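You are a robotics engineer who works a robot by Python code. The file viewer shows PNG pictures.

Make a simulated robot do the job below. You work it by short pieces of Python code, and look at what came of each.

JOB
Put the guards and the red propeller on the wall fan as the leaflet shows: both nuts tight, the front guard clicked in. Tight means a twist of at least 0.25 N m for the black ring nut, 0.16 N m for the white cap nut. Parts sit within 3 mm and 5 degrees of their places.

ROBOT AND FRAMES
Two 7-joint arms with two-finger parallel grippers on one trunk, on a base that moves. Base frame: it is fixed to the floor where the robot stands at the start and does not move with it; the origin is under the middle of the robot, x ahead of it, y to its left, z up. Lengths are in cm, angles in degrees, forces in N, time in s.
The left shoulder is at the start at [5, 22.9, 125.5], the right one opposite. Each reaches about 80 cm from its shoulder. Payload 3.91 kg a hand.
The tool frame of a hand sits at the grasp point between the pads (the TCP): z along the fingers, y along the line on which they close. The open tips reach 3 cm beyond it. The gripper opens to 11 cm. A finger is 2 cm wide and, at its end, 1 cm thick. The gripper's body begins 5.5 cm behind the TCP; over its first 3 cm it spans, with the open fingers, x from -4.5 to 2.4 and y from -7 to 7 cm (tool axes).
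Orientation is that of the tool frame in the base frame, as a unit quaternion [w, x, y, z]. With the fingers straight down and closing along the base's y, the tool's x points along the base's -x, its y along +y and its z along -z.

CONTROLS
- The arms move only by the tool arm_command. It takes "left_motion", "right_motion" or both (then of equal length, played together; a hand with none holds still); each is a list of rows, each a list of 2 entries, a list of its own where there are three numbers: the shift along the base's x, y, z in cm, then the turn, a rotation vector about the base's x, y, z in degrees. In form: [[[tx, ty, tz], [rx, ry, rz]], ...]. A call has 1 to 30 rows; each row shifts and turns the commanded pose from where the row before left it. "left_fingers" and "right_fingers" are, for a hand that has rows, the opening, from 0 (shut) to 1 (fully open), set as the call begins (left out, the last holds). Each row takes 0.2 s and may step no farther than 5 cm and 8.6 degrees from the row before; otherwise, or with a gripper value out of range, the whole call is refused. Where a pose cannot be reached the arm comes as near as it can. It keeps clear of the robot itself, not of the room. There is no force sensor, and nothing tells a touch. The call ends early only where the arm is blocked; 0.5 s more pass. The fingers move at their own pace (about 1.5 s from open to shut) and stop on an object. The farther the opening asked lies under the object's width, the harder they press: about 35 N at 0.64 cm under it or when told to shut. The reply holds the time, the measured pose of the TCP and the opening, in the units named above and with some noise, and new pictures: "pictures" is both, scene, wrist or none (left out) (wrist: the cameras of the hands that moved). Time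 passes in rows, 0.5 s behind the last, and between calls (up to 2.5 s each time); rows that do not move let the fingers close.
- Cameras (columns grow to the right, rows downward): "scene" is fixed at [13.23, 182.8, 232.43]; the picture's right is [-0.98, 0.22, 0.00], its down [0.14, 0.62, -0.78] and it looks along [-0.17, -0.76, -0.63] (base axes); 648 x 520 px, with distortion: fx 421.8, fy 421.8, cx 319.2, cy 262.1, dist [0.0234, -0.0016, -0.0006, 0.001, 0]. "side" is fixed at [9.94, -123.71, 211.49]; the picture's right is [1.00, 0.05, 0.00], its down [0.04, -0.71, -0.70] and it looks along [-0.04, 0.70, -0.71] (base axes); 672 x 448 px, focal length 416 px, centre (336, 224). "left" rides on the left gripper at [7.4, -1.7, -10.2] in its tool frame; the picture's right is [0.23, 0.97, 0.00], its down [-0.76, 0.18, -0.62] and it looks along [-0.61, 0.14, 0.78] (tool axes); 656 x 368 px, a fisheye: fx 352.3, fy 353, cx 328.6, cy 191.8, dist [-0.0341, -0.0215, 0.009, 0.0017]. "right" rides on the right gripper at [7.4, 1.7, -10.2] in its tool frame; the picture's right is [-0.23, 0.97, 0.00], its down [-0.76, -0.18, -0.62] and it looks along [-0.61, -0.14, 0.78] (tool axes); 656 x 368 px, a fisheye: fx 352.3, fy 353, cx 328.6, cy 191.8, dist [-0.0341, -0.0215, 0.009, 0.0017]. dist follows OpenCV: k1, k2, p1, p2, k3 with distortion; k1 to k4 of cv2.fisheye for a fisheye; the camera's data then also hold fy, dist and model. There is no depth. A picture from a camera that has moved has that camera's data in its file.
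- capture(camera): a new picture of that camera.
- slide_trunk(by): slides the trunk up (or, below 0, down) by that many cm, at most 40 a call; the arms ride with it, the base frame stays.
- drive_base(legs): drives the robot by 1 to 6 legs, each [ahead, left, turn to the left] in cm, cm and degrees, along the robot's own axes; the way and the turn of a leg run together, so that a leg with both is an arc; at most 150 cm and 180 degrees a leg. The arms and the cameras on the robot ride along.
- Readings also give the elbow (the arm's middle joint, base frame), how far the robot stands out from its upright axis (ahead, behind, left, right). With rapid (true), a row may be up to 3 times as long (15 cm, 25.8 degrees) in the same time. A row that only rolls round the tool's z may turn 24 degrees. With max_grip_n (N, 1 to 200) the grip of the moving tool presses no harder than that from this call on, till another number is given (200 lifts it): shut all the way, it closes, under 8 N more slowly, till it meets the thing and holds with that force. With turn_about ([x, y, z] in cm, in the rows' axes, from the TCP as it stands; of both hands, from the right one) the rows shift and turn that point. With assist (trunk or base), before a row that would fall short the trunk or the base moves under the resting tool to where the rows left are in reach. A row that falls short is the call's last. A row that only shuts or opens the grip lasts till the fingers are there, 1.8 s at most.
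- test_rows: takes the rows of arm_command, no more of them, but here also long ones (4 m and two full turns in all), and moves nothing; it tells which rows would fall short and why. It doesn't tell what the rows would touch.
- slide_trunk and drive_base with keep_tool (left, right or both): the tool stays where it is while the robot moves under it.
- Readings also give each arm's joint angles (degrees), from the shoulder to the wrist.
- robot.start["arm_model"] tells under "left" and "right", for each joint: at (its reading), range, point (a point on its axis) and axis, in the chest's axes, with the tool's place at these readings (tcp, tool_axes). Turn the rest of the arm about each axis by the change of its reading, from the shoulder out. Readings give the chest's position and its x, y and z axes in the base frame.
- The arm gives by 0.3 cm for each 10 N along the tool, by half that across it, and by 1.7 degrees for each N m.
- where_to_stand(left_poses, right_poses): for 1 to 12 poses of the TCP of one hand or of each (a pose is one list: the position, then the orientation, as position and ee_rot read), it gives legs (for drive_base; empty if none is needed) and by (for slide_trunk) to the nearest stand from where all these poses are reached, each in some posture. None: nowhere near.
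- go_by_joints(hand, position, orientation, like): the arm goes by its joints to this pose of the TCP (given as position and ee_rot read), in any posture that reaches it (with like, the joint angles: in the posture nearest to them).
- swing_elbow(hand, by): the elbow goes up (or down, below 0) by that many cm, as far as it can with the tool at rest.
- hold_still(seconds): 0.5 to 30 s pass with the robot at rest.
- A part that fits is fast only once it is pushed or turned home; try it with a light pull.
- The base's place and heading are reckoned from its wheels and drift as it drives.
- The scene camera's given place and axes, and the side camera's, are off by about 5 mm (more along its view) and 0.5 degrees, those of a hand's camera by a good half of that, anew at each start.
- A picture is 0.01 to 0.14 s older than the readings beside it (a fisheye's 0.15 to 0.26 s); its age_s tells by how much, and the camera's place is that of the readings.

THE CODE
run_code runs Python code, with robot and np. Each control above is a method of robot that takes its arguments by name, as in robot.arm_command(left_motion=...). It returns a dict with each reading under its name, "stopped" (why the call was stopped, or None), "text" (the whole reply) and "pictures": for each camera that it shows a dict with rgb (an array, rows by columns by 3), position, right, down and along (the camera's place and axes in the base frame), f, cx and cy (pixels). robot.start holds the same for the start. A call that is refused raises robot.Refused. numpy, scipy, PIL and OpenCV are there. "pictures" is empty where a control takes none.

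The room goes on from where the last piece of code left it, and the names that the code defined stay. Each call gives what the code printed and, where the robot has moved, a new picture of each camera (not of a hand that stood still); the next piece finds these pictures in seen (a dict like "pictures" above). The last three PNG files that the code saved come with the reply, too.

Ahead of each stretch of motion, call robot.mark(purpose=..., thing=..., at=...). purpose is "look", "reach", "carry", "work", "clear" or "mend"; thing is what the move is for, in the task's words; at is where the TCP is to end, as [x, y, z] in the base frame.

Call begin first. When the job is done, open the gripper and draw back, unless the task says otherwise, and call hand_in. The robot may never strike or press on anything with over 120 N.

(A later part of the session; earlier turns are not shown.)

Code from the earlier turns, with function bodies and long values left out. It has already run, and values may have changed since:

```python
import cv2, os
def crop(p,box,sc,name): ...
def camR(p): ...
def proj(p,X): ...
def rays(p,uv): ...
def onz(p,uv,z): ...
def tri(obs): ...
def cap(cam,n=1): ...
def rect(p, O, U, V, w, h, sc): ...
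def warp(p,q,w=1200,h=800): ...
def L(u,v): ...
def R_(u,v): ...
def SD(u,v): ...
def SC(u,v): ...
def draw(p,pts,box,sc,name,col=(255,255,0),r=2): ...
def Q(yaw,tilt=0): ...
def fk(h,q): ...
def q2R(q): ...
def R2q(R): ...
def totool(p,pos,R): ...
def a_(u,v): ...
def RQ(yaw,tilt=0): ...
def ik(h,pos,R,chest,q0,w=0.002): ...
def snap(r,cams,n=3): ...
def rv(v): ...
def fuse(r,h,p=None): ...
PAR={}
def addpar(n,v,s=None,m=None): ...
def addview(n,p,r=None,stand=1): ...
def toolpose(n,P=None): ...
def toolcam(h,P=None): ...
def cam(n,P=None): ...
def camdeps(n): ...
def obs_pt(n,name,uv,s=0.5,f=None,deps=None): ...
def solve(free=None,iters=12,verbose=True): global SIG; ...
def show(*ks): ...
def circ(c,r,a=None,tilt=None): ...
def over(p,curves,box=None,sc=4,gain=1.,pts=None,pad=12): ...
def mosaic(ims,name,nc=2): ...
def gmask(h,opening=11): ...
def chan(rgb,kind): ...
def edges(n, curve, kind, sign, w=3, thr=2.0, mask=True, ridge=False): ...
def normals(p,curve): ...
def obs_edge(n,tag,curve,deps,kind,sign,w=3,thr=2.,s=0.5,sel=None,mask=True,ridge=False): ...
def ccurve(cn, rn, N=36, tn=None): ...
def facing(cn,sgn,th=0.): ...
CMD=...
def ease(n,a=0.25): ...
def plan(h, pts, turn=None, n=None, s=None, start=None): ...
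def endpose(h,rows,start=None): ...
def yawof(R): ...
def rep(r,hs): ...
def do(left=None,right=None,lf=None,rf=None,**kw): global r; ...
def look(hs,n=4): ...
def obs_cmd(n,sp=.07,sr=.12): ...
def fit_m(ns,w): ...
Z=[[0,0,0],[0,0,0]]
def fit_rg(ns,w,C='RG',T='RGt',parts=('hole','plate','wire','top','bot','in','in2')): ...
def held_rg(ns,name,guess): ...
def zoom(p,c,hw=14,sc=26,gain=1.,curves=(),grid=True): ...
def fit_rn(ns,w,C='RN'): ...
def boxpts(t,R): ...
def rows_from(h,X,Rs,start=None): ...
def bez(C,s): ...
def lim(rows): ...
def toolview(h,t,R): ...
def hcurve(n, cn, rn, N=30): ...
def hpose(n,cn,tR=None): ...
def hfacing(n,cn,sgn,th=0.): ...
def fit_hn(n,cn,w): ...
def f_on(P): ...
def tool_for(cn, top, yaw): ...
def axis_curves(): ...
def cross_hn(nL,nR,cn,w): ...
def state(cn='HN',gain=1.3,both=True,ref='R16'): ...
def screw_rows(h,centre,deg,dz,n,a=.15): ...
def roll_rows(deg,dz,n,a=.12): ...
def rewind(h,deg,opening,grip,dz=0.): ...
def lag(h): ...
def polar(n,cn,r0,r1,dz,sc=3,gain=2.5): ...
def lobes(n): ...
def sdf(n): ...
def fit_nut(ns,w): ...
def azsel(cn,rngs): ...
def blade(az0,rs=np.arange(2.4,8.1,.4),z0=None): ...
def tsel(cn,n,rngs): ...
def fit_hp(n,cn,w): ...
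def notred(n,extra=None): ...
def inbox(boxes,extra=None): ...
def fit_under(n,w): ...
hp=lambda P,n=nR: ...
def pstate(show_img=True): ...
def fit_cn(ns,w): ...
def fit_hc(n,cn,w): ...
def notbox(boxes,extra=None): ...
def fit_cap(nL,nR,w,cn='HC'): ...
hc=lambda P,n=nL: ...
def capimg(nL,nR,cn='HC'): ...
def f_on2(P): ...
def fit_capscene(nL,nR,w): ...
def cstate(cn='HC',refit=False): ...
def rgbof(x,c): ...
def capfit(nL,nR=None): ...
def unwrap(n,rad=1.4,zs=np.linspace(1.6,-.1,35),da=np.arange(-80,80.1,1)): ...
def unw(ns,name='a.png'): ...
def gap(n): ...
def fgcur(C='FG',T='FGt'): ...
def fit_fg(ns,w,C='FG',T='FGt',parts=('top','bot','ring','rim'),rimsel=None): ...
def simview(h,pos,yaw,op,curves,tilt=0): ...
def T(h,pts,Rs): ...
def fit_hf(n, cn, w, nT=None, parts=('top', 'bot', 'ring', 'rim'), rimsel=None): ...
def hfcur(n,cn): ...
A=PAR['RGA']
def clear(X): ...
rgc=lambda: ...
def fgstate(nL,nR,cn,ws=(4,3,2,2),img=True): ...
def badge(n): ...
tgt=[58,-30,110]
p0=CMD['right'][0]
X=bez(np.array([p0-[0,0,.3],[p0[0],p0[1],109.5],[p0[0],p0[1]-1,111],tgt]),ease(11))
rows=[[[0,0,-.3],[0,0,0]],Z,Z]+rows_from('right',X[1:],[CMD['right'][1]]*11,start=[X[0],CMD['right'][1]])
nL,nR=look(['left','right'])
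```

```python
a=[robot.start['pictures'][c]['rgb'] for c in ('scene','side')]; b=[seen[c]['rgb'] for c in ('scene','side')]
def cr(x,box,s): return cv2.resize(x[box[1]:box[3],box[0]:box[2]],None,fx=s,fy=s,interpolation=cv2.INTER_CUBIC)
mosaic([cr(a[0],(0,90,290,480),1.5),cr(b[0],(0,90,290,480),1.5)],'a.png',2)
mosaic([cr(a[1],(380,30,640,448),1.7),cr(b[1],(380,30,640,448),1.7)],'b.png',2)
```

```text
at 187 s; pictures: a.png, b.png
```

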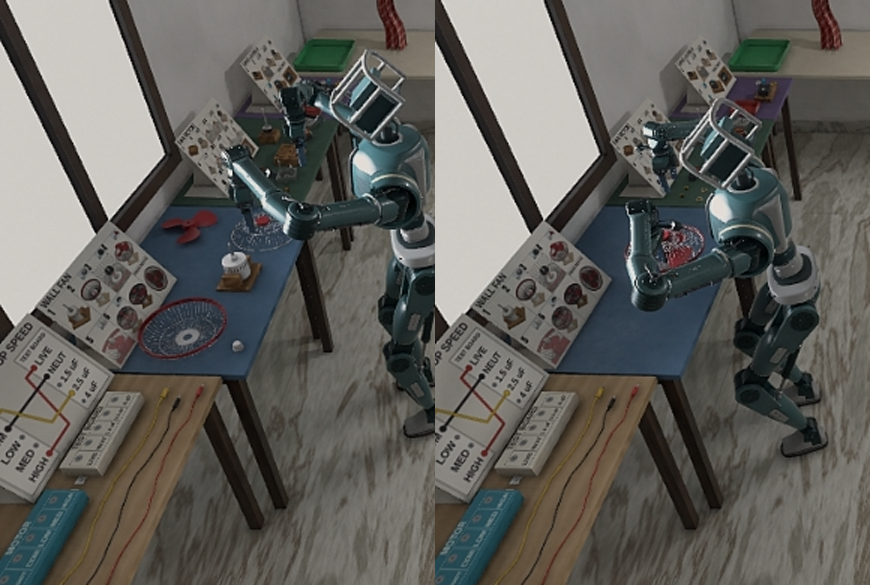

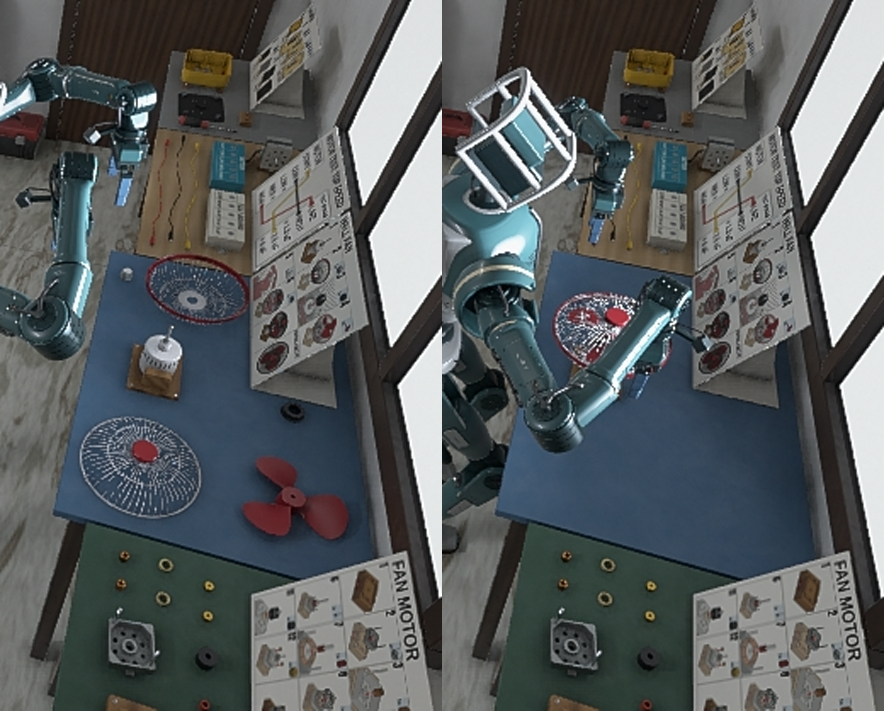

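Request:
hand_in()

```text
Handed in.
```

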